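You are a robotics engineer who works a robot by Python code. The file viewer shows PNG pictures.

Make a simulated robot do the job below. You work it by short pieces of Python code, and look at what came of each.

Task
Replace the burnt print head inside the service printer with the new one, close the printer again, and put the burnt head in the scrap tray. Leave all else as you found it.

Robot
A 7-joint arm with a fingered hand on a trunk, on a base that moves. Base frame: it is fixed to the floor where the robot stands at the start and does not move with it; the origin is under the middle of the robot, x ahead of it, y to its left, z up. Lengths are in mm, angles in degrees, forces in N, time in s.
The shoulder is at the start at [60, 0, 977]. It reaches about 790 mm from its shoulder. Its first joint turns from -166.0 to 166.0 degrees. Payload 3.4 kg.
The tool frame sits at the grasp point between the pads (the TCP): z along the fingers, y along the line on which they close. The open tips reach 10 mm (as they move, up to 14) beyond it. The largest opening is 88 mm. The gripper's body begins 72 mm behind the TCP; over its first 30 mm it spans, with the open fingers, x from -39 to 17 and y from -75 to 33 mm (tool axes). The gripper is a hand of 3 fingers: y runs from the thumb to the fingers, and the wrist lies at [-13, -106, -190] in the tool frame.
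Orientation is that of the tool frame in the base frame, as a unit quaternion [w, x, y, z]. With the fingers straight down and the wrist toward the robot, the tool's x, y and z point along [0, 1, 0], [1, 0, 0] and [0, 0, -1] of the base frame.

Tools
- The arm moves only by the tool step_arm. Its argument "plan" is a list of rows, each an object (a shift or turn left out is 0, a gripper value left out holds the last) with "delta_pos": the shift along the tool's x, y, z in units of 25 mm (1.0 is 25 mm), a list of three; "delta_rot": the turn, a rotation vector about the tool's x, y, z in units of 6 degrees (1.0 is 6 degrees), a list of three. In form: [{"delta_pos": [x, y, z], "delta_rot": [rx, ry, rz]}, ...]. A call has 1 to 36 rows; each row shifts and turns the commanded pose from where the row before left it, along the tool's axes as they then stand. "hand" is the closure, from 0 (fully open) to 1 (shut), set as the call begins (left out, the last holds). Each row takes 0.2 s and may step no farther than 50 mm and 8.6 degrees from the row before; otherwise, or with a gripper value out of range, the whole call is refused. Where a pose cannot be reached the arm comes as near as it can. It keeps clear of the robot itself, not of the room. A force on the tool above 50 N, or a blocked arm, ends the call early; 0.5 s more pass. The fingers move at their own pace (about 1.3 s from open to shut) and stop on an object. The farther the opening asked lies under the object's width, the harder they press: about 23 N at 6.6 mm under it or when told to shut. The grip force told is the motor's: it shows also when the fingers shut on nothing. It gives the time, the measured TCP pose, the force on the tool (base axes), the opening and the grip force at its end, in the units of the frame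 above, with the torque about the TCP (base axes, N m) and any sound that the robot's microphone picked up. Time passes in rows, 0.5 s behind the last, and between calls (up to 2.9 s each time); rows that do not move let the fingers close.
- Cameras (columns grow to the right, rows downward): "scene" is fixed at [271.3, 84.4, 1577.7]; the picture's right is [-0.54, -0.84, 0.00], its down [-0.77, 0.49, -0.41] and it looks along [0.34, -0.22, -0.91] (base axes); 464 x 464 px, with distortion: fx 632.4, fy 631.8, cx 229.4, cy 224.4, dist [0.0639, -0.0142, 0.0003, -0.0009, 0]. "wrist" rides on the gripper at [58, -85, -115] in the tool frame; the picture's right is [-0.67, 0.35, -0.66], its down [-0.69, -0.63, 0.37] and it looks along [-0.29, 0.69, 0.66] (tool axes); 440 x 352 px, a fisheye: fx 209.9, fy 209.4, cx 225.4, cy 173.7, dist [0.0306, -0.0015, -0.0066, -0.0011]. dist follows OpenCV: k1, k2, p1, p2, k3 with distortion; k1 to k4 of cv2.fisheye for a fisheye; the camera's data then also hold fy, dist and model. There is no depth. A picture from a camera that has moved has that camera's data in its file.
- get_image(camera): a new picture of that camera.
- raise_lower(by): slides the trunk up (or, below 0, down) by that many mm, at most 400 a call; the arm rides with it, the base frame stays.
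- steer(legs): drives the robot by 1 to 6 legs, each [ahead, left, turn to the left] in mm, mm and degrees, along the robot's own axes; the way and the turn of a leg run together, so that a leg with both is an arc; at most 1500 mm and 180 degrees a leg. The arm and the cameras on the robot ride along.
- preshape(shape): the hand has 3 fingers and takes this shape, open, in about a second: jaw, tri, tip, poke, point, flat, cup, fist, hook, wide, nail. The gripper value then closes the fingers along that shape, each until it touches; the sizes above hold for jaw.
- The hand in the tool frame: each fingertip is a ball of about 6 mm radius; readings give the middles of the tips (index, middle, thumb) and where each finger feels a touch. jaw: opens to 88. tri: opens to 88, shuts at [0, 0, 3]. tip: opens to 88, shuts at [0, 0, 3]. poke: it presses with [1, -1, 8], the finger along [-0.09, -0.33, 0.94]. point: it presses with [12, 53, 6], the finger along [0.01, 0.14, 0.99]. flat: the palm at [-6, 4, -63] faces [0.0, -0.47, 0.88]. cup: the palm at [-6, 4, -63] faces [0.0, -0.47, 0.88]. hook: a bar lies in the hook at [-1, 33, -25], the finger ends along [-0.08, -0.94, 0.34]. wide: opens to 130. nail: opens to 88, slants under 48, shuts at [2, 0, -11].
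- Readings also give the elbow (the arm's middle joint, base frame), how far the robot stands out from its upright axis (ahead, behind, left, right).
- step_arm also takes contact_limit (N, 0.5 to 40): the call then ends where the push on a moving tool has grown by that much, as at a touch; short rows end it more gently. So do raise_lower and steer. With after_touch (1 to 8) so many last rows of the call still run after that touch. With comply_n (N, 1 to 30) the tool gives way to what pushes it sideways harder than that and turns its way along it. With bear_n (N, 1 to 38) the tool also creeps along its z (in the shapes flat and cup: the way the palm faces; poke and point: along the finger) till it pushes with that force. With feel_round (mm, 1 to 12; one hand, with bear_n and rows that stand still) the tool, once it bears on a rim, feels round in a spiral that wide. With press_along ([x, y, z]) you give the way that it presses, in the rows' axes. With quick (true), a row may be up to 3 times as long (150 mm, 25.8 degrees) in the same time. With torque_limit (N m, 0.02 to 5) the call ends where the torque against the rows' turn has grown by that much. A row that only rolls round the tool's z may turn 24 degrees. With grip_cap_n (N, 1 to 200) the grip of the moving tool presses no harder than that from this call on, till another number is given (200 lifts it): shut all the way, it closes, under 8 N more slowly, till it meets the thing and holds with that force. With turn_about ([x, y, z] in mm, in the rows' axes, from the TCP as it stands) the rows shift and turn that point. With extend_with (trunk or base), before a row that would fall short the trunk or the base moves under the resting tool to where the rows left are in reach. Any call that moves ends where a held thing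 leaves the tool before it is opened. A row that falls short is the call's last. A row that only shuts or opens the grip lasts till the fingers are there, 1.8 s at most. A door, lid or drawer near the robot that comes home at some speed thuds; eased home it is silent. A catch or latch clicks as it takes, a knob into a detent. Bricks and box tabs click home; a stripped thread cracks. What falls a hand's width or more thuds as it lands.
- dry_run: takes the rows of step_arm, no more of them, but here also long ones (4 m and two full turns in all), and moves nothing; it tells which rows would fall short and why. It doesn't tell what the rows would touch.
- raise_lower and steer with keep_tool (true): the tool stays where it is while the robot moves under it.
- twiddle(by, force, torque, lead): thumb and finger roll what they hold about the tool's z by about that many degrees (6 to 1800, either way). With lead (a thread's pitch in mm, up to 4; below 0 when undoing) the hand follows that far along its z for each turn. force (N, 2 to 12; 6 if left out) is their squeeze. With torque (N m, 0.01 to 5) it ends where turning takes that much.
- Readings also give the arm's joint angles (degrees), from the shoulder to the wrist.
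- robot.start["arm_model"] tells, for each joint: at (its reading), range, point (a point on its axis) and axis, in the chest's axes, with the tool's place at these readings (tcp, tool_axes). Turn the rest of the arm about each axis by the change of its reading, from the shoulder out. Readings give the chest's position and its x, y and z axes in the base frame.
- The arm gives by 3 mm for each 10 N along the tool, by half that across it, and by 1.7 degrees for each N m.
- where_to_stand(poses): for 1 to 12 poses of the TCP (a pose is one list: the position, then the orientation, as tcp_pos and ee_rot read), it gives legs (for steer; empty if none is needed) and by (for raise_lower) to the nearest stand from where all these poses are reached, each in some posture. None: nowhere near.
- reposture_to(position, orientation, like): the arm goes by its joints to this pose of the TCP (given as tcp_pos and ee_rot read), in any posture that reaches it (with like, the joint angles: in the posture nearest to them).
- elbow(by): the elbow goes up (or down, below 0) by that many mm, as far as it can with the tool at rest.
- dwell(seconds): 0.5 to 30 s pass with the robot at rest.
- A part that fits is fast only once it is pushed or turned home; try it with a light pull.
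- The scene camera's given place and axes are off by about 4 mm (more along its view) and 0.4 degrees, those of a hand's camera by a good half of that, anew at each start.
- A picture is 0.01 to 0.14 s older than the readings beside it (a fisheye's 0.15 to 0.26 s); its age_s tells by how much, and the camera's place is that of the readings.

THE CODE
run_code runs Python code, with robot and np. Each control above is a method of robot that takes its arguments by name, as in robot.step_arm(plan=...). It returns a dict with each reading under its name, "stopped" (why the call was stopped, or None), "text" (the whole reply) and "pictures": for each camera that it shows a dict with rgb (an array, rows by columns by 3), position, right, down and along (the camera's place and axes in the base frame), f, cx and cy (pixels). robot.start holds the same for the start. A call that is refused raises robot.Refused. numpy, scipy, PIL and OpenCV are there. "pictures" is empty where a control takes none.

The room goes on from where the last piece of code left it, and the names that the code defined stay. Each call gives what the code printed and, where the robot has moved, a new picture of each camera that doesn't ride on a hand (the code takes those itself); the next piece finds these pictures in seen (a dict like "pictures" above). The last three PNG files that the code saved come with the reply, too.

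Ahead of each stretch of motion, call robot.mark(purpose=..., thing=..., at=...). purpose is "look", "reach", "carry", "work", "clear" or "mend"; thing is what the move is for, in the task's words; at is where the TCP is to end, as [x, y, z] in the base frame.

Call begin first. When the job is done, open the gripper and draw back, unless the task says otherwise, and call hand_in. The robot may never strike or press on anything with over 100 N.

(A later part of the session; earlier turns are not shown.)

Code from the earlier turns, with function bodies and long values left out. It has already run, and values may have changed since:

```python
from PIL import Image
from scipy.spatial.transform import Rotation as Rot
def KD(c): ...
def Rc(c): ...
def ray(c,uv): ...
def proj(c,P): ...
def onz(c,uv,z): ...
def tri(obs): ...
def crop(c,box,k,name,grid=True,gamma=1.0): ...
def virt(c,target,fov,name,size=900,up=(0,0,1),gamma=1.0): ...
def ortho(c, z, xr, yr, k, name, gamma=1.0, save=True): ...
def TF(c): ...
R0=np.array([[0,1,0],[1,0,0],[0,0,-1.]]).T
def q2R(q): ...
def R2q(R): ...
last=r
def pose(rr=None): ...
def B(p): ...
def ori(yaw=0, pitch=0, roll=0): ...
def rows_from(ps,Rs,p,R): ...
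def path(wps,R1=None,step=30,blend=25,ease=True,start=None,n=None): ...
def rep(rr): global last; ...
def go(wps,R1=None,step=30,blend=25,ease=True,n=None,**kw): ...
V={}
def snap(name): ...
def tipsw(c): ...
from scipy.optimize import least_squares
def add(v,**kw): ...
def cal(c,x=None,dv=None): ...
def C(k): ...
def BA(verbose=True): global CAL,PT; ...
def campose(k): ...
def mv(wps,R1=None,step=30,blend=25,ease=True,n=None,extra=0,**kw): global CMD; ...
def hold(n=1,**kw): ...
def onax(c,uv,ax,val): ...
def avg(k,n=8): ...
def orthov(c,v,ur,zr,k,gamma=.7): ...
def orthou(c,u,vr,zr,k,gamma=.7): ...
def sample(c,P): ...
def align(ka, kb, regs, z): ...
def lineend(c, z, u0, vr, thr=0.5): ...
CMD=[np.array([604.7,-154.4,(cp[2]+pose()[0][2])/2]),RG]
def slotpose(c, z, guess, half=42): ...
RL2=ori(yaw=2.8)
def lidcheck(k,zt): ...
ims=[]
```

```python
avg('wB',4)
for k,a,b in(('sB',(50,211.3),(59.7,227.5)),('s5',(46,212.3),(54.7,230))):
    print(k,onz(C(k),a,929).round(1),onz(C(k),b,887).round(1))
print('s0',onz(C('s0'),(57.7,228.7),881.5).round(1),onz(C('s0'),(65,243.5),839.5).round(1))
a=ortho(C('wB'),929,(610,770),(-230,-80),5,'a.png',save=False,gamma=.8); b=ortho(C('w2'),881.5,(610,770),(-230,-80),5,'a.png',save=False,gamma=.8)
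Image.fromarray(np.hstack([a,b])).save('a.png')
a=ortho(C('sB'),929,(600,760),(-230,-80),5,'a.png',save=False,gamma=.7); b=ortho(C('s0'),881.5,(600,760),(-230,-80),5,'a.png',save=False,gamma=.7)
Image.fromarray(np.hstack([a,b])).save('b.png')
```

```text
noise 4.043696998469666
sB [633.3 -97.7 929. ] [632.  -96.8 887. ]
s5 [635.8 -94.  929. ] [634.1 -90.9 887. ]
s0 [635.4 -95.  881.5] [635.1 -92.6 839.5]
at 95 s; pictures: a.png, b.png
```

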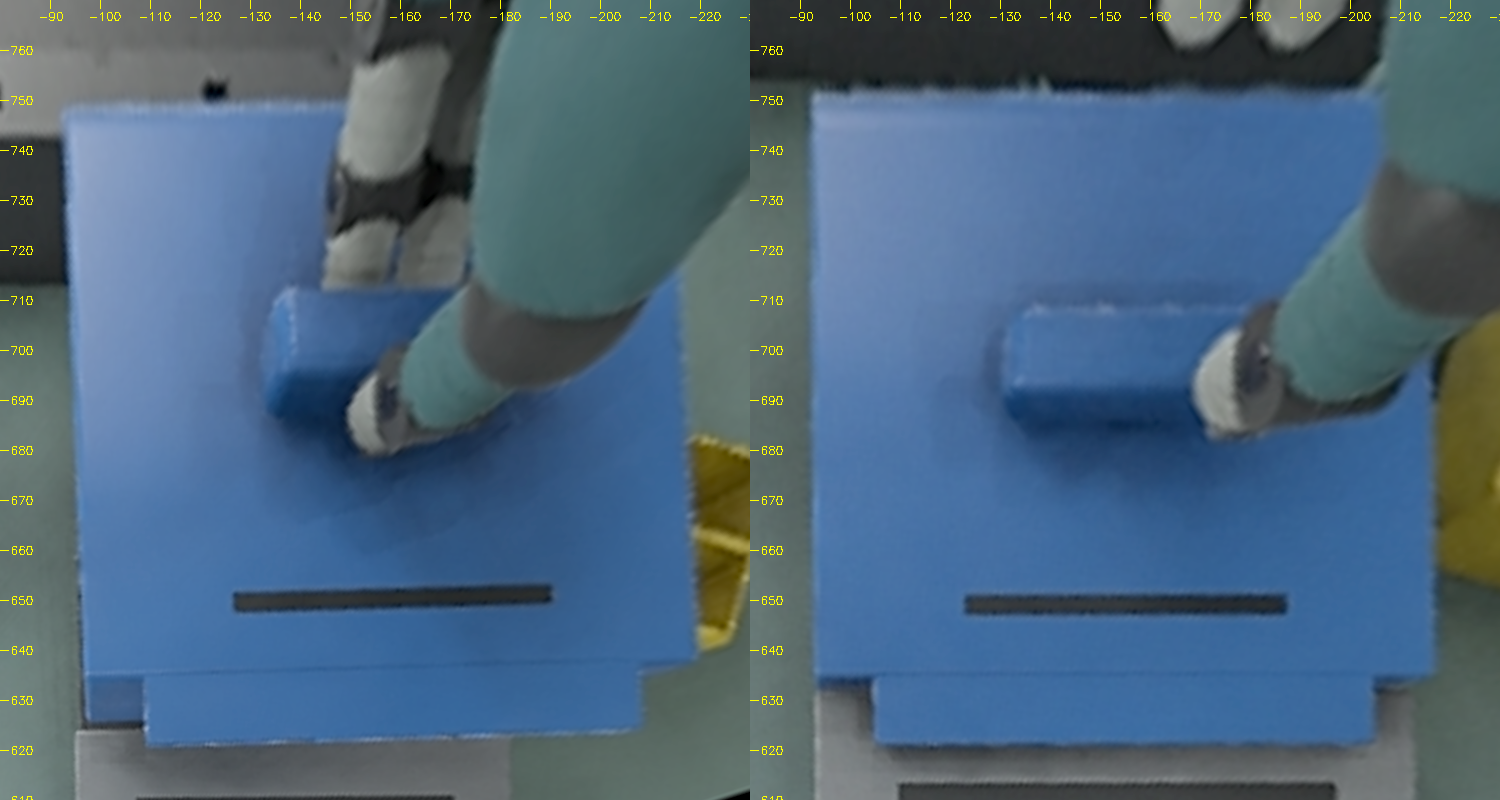

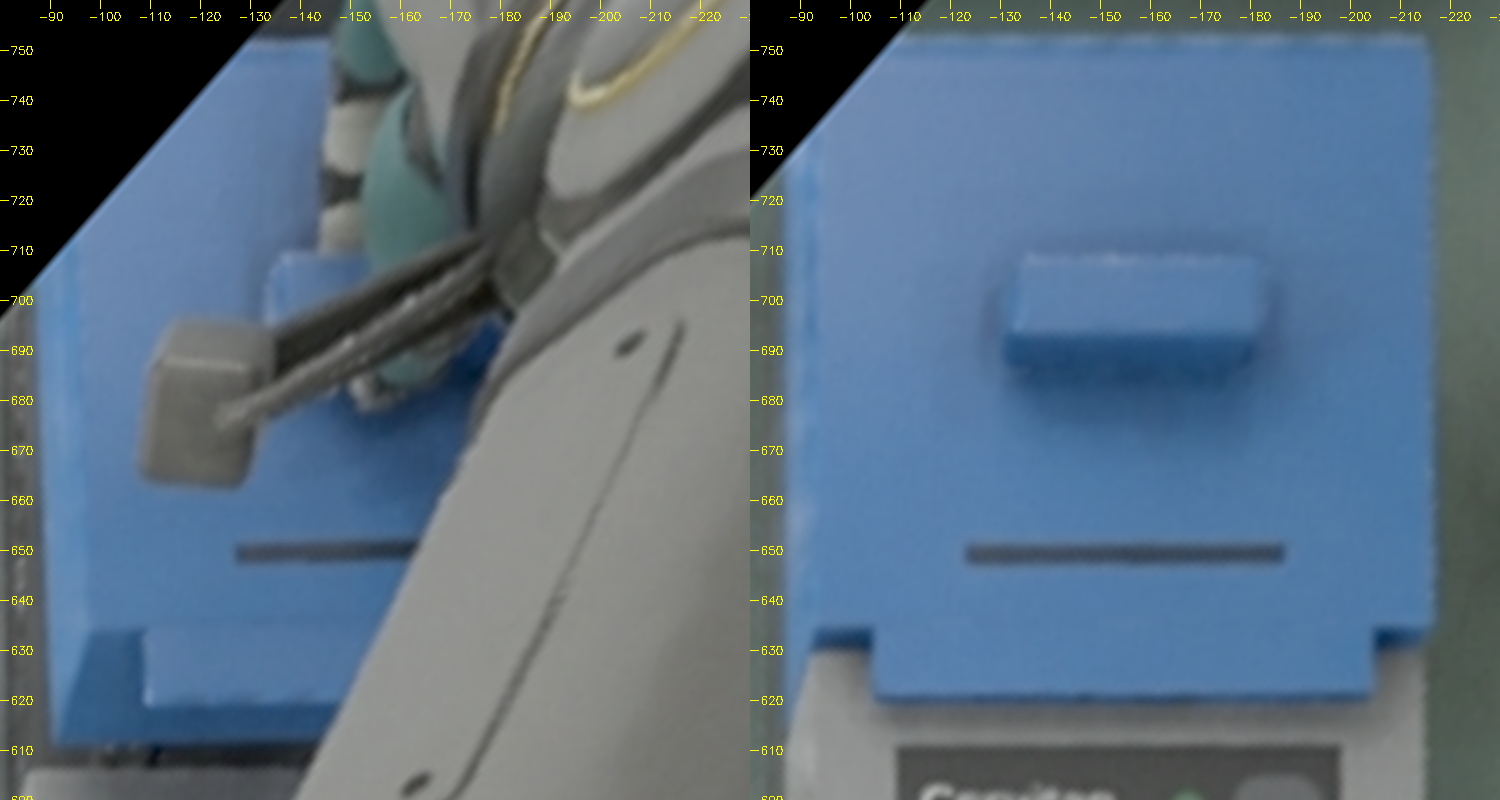

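```python
M=np.array([[649.1,-123,881.5],[649.2,-187.2,881.5],[635,-92.8,881.5],[635,-216.7,881.5],[621,-104.8,881.5],[621,-204.7,881.5],[751.7,-92.3,881.5],[635,-92.8,839]])
ow=[(649.5,-126.8),(651.3,-190.2),(635,-97),(638,-219.3),(620.6,-109),(623.6,-208),(748.5,-92.5),(625.7,-97.3)]
osn={0:(649,-127),4:(619.3,-109),7:(611.5,-91)}
cw=C('wB'); cs=C('sB'); uvw=proj(cw,[(a,b,929) for a,b in ow]); cen=np.array([694.7,-154.8,891.5])
cw2=dict(cw); cw2['position']=cw['position']-np.array([-0.32,0.14,0])
def fpose(x,use_s=1):
    P=(M-cen)@Rot.from_rotvec(np.radians(x[3:])).as_matrix().T+cen+x[:3]
    e=[(proj(cw2,P)-uvw).ravel()]
    if use_s: e+=[proj(cs,P[i])-proj(cs,(a,b,929)) for i,(a,b) in osn.items()]
    return np.concatenate(e)
for us in(0,1):
    o=least_squares(fpose,[0,0,47,0,0,0],args=(us,)); print(o.x.round(2),np.abs(o.fun).max().round(2))
    x=o.x; P=(np.array([[635,-92.8,839],[635,-216.7,839],[754,-92.8,839],[754,-216.7,839]])-cen)@Rot.from_rotvec(np.radians(x[3:])).as_matrix().T+cen+x[:3]; print(P.round(1))
```

```text
[ 1.84 -2.38 45.66  1.26  1.78  1.85] 0.81
[[ 633.3  -96.   887.9]
 [ 637.2 -219.9  885.1]
 [ 752.2  -92.2  884.3]
 [ 756.1 -216.   881.5]]
[ 1.78 -2.33 45.54  0.68  1.26  1.86] 1.26
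[[ 633.7  -96.5  886.6]
 [ 637.7 -220.3  885.1]
 [ 752.6  -92.6  884. ]
 [ 756.6 -216.4  882.5]]
at 95 s; pictures: none, as the robot has not moved
```

```python
robot.mark(purpose='work',thing='printer cover',at=B([693.9,-151.2,893]))
RL3=Rot.from_rotvec(np.radians([-0.9,-1.5,-1.8])).as_matrix()@RL2
p1=np.array([693.9,-151.2,936.])
rows=path([p1],RL3,start=tuple(CMD),n=2)+path([[693.9,-151.2,906]],start=(p1,RL3),step=4,ease=False)
rep(robot.step_arm(plan=rows,contact_limit=3)); CMD=[np.array([693.9,-151.2,906]),RL3]
wC,sC=snap('C'); avg('wC',3); zt=campose('wC')[2]-12.2; print(campose('wC'),zt)
s,d=lidcheck('wC',zt)
a=ortho(C('wC'),zt,(610,770),(-230,-80),5,'a.png',save=False,gamma=.8); b=ortho(C('sC'),zt,(610,770),(-230,-80),5,'a.png',save=False,gamma=.7)
Image.fromarray(np.hstack([a,b])).save('a.png')
```

```text
T pos [ 695.6 -153.9  905.2] rot err [-0.8 -1.2  1. ] F(T) [-1.1  0.5 -1.2] Tq [-0.01 -0.01  0.  ] w 9.2 ff 12.3 stopped None
    fingertips: [[4.1, 10.2, 3.2], [-9.0, 11.4, 3.7], [-0.1, -12.9, 3.7]]
    touch: [[4.9, 7.4, 3.7], [-9.2, 6.4, 3.8], [-0.5, -9.6, 2.7]]
    joint angles: [28.6, 30.5, 3.5, 82.6, 25.5, 34.5, -44.5]
    joints allow a turn about the tool's z of: [110.0, -60.0]
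noise 1.1652639084016152
[ 695.38552161 -151.8699585   905.19876024] 892.9987602362878
wC slot (array([ 650.33, -154.24]), -1.03, 64.5) world offset of view (array([0.8, 0.1]), np.float64(0.646)) slot corrected [ 649.53 -154.34]
at 98 s; pictures: scene, a.png
```

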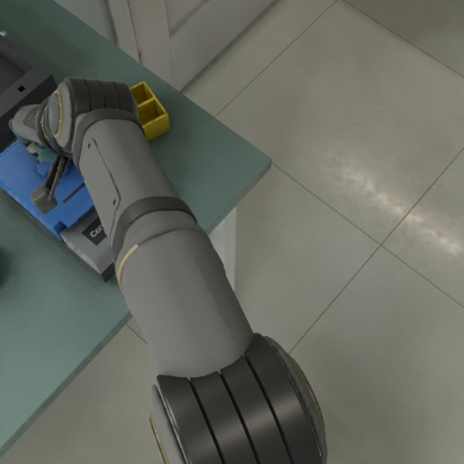

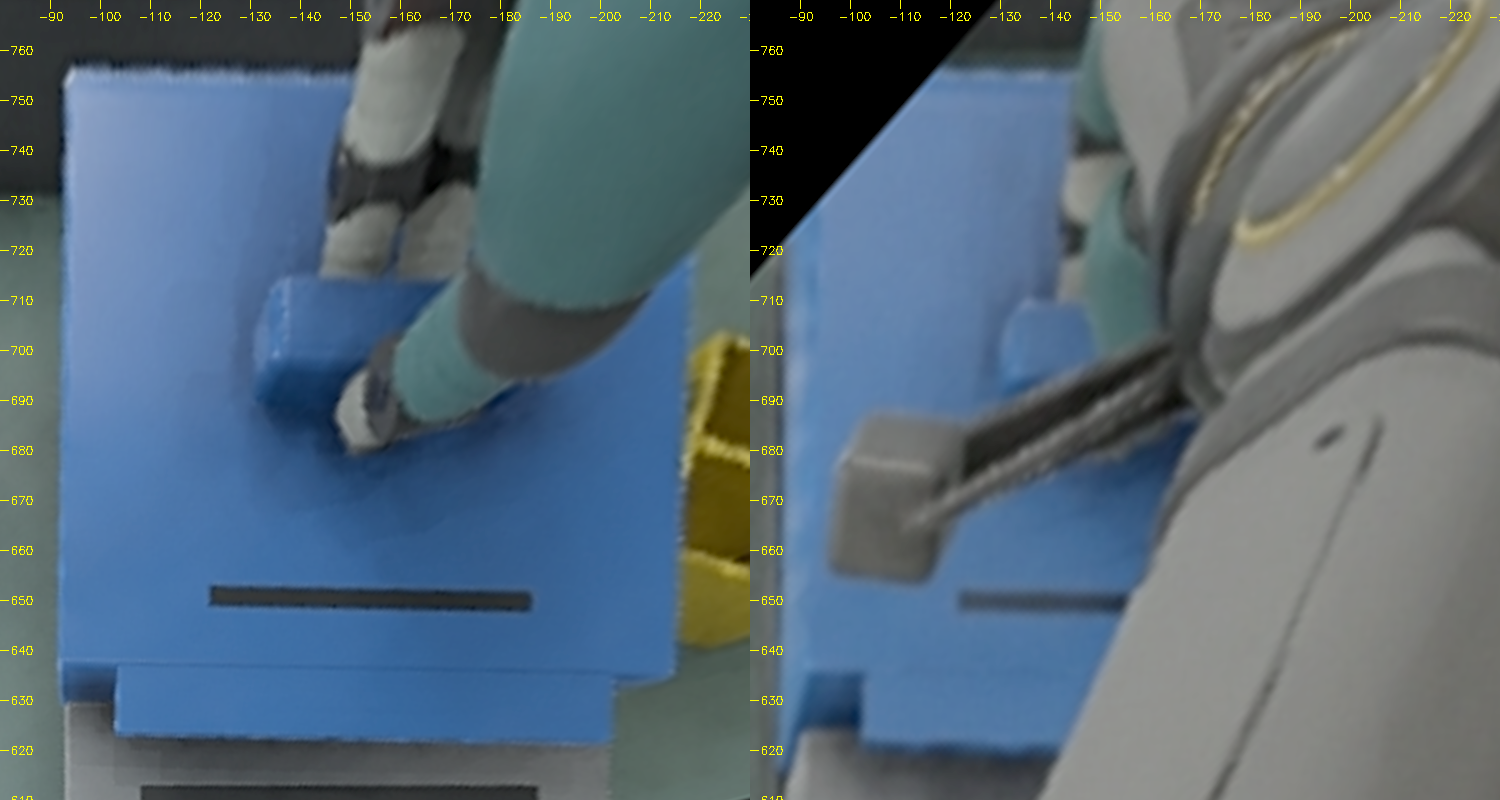

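```python
ow=[(651,-122),(649.7,-186.2),(637.5,-91.7),(634.6,-215),(622.7,-103.3),(621,-202.3),(756,-93.5)]
cw=C('wC'); uvw=proj(cw,[(a,b,zt) for a,b in ow]); d=align('wC','w2',[(585,612,-125,-104),(585,612,-190,-160)],876.4); print(d)
cw2=dict(cw); cw2['position']=cw['position']-np.r_[d[0],0]
def fp(x):
    P=(M[:7]-cen)@Rot.from_rotvec(np.radians(x[3:])).as_matrix().T+cen+x[:3]; return (proj(cw2,P)-uvw).ravel()
o=least_squares(fp,[0,0,12,0,0,0]); x=o.x; print(x.round(2),np.abs(o.fun).max().round(2))
print(((np.array([[635,-92.8,839],[635,-216.7,839],[754,-92.8,839],[754,-216.7,839]])-cen)@Rot.from_rotvec(np.radians(x[3:])).as_matrix().T+cen+x[:3]).round(1))
```

```text
(array([0.85, 0.09]), np.float64(0.783))
[ 0.06 -0.13 12.08  0.29 -0.86 -1.14] 0.43
[[ 637.1  -91.5  850.5]
 [ 634.6 -215.4  849.9]
 [ 756.1  -93.9  852.3]
 [ 753.6 -217.7  851.7]]
at 98 s; pictures: none, as the robot has not moved
```

```python
RL4=Rot.from_rotvec(np.radians([-0.2,0.7,1.0])).as_matrix()@RL3
p1=np.array([693.8,-151.1,903.])
rows=path([p1],RL4,start=tuple(CMD),n=2)+path([[693.8,-151.1,893]],start=(p1,RL4),step=2.5,ease=False)
rep(robot.step_arm(plan=rows,contact_limit=4)); CMD=[np.array([693.8,-151.1,893]),RL4]
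wD,sD=snap('D'); avg('wD',3); zt=campose('wD')[2]-12.0; print(campose('wD'),zt)
s,d=lidcheck('wD',zt)
a=ortho(C('wD'),zt,(610,770),(-230,-80),5,'a.png',save=False,gamma=.8); b=ortho(C('sD'),zt,(610,770),(-230,-80),5,'a.png',save=False,gamma=.7)
Image.fromarray(np.hstack([a,b])).save('a.png')
```

```text
T pos [ 694.7 -152.4  892. ] rot err [-1.2 -0.9  2. ] F(T) [ 0.9  0.  -0.6] Tq [0.01 0.03 0.04] w 9.2 ff 12.7 stopped None
    fingertips: [[4.1, 10.2, 3.2], [-9.0, 11.4, 3.7], [-0.1, -12.9, 3.7]]
    touch: [[5.3, 6.6, 2.5], [-8.9, 7.2, 2.6], [-0.3, -9.3, 2.9]]
    joint angles: [29.0, 31.6, 4.0, 83.1, 25.7, 33.5, -46.0]
    joints allow a turn about the tool's z of: [110.0, -60.0]
noise 3.232902667801209
[ 695.06867525 -150.63306553  893.80562663] 881.8056266267904
wD slot (array([ 649.39, -154.25]), 0.09, 64.5) world offset of view (array([0.46, 1.17]), np.float64(0.564)) slot corrected [ 648.93 -155.42]
at 99 s; pictures: scene, a.png
```

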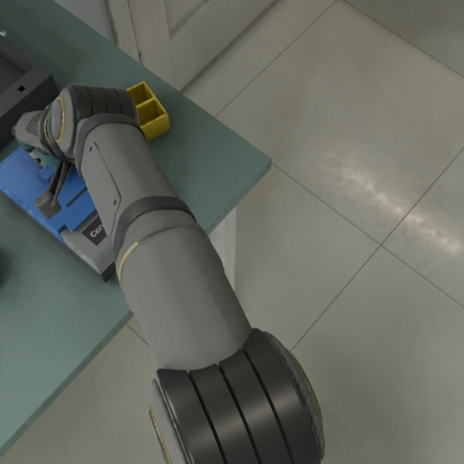

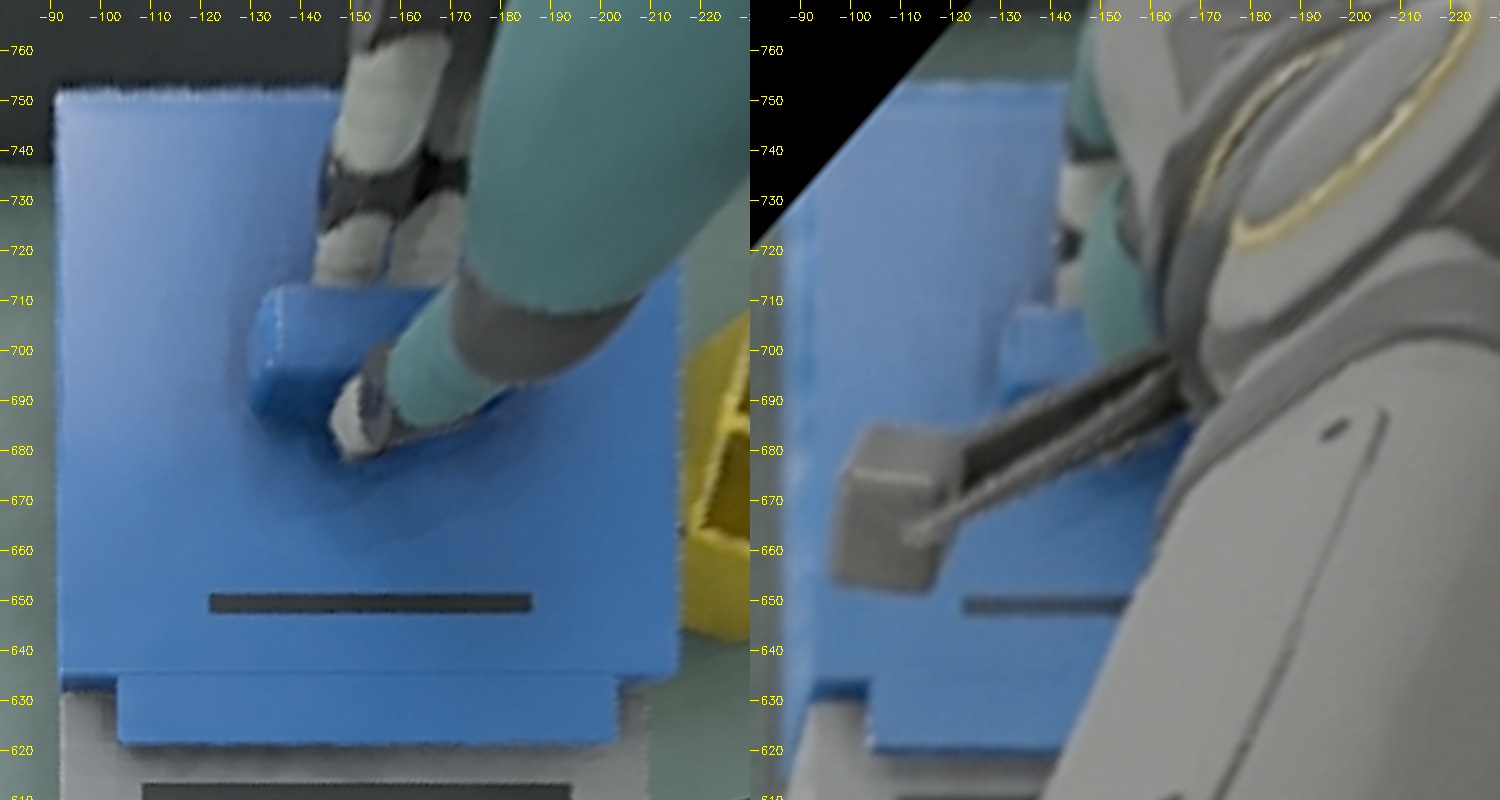

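```python
hold(8,bear_n=13)
wE,sE=snap('E'); print(campose('wE'))
ims=[]
for k in('wE','w3'):
    crop(V[k],(60,105,275,352),3,'a.png',gamma=.8); ims.append(np.array(Image.open('a.png')))
Image.fromarray(np.hstack(ims)).save('a.png')
```

```text
T pos [ 694.4 -152.7  891.1] rot err [-1.4 -1.   1.8] F(T) [ 1.   0.3 11.3] Tq [0.02 0.04 0.01] w 11.5 ff 12.4 stopped None
    mean force: [-0.23, -0.03, 10.61]
    fingertips: [[4.1, 10.2, 3.2], [-9.7, 11.5, 3.9], [-0.3, -13.5, 2.2]]
    touch: [[5.0, 6.6, 3.2], [-8.8, 7.6, 5.7], [0.9, -11.0, 5.7]]
    joint angles: [29.1, 31.8, 4.2, 83.2, 25.9, 32.9, -46.4]
    joints allow a turn about the tool's z of: [110.0, -60.0]
    heard: snap
[ 694.65408923 -151.92260628  891.9994104 ]
at 101 s; pictures: scene, a.png
```

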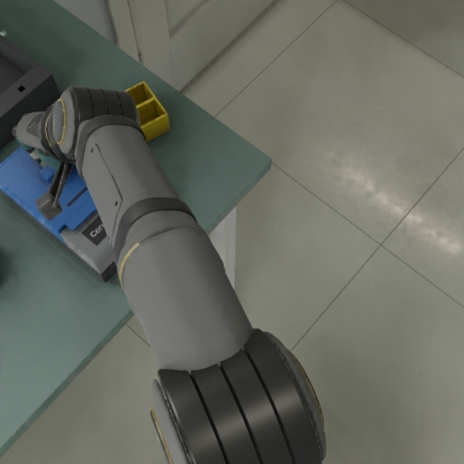

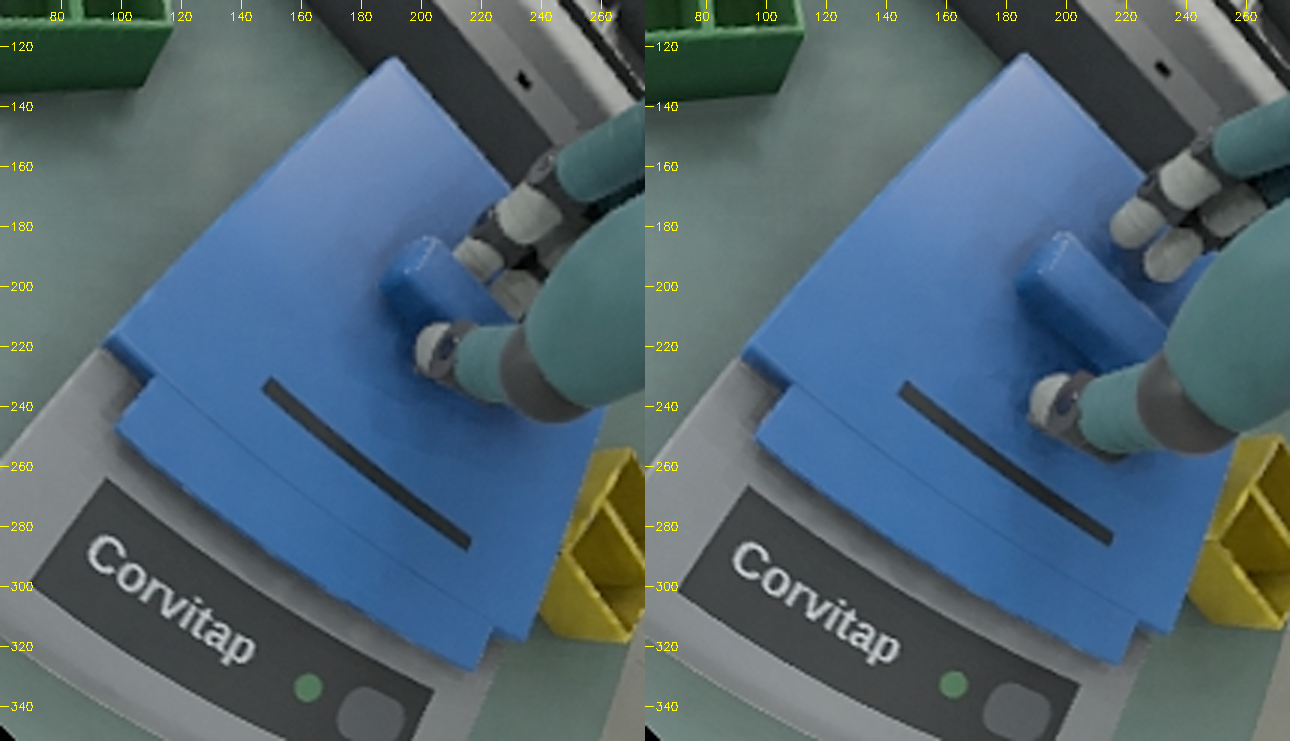

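```python
robot.mark(purpose='clear',thing='service printer',at=B([490,20,1010]))
p0=np.array([693.8,-151.1,888.5]); p1=p0+[0,0,6]
rows=path([p1],start=(p0,RL4),n=1)+[{'delta_pos':[0,0,0]}]*2+path([[693.8,-151.1,965],[490,20,1010]],R0,start=(p1,RL4),step=30,blend=35)
rep(robot.step_arm(plan=rows,hand=0.0))
wF,sF=snap('F'); avg('sF',4)
print('slot now',slotpose(C('sF'),881.5,(650,-155)),'at start',slotpose(C('s0'),881.5,(650,-155)))
ims=[]
for k in('sF','s0'):
    crop(V[k],(0,70,190,300),4,'a.png',gamma=.7); ims.append(np.array(Image.open('a.png')))
Image.fromarray(np.hstack(ims)).save('a.png')
crop(wF,(0,0,440,352),3,'b.png',gamma=.85)
a=ortho(C('wF'),812,(500,900),(-250,420),1.6,'c.png',save=False); b=ortho(C('w1'),812,(500,900),(-250,420),1.6,'c.png',save=False)
Image.fromarray(np.vstack([a,b])).save('c.png')
```

```text
T pos [ 490.3   17.  1008.5] rot err [0.1 0.1 0.2] F(T) [0.6 0.5 0.5] Tq [ 0.02  0.   -0.01] w 86.5 ff 0.0 stopped None
    fingertips: [[5.3, 48.5, 1.6], [-8.6, 49.1, 4.6], [0.1, -50.9, 1.2]]
    joint angles: [21.0, -29.1, 8.8, 129.3, 16.9, 44.2, -20.6]
    joints allow a turn about the tool's z of: [10.0, -150.0]
noise 0.6392665608393497
slot now (array([ 649.19, -155.  ]), 0.2, 63.0) at start (array([ 649.21, -155.  ]), 0.2, 63.0)
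at 105 s; pictures: scene, a.png, b.png, c.png
```

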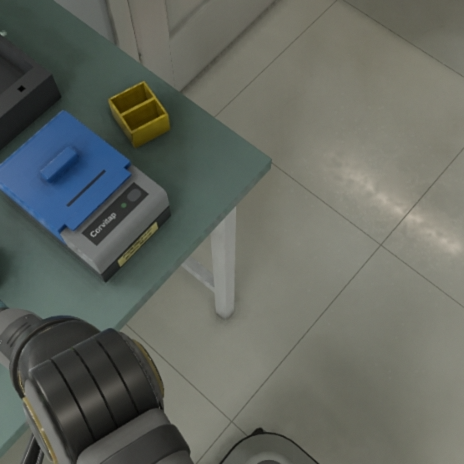

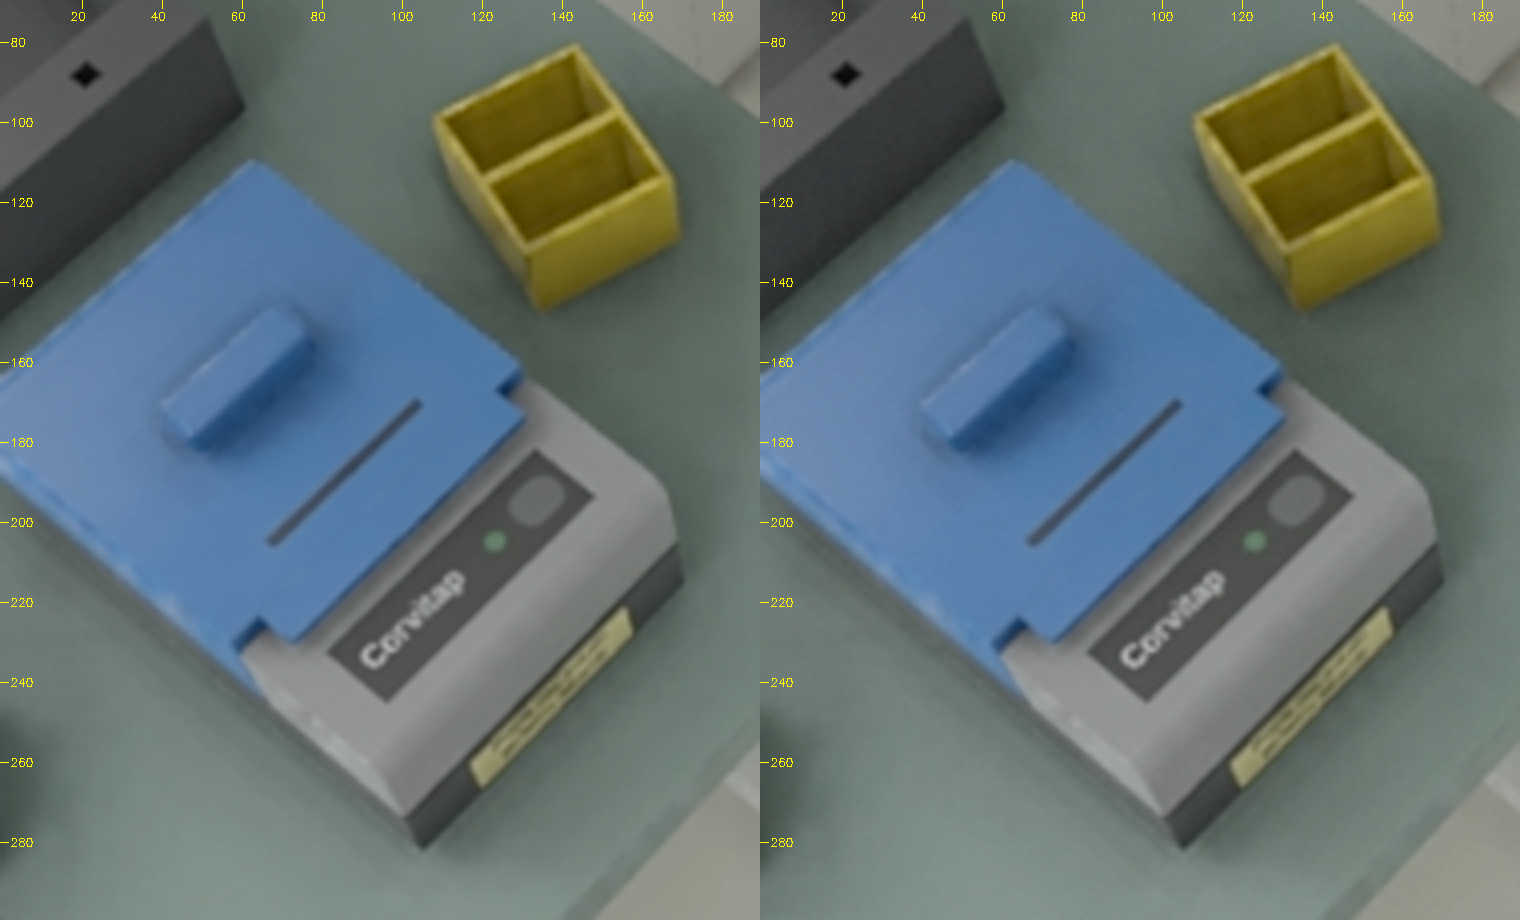

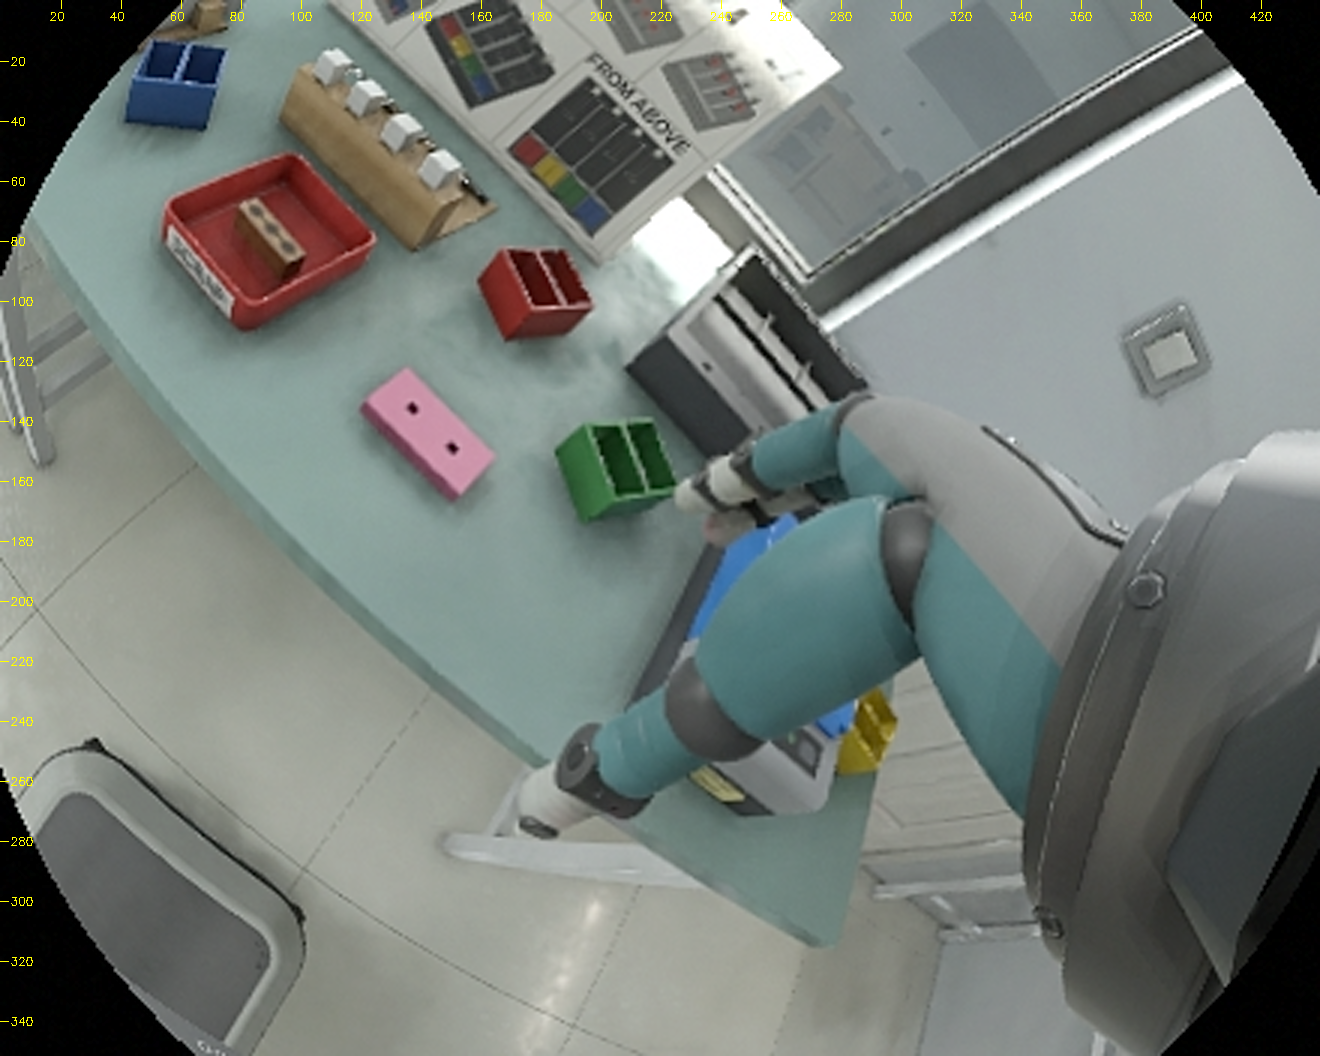

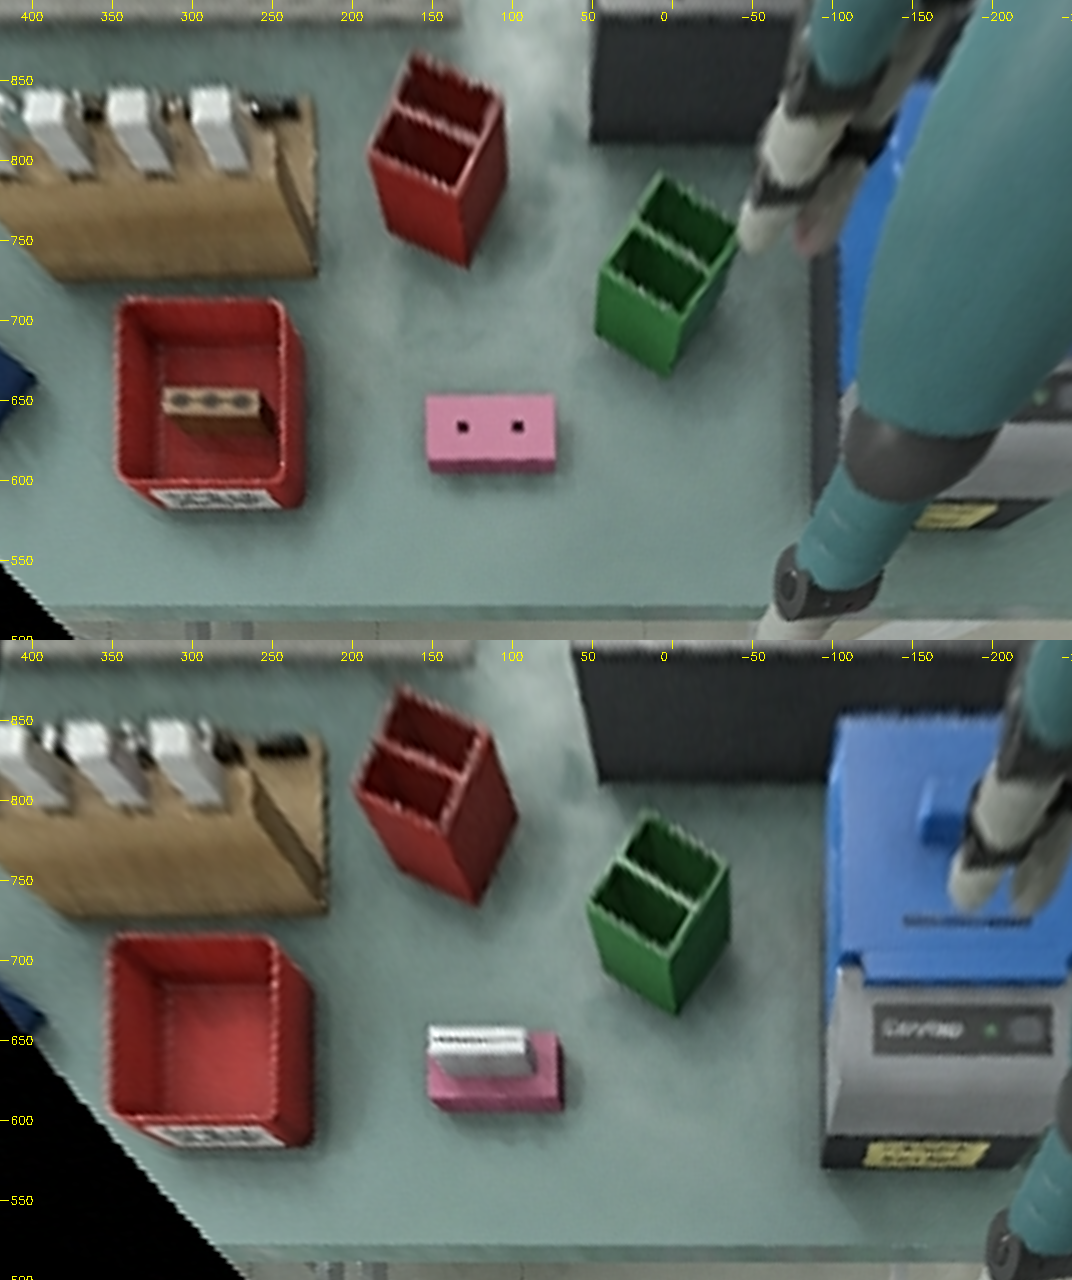

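Request:
hand_in()

```text
Handed in.
```

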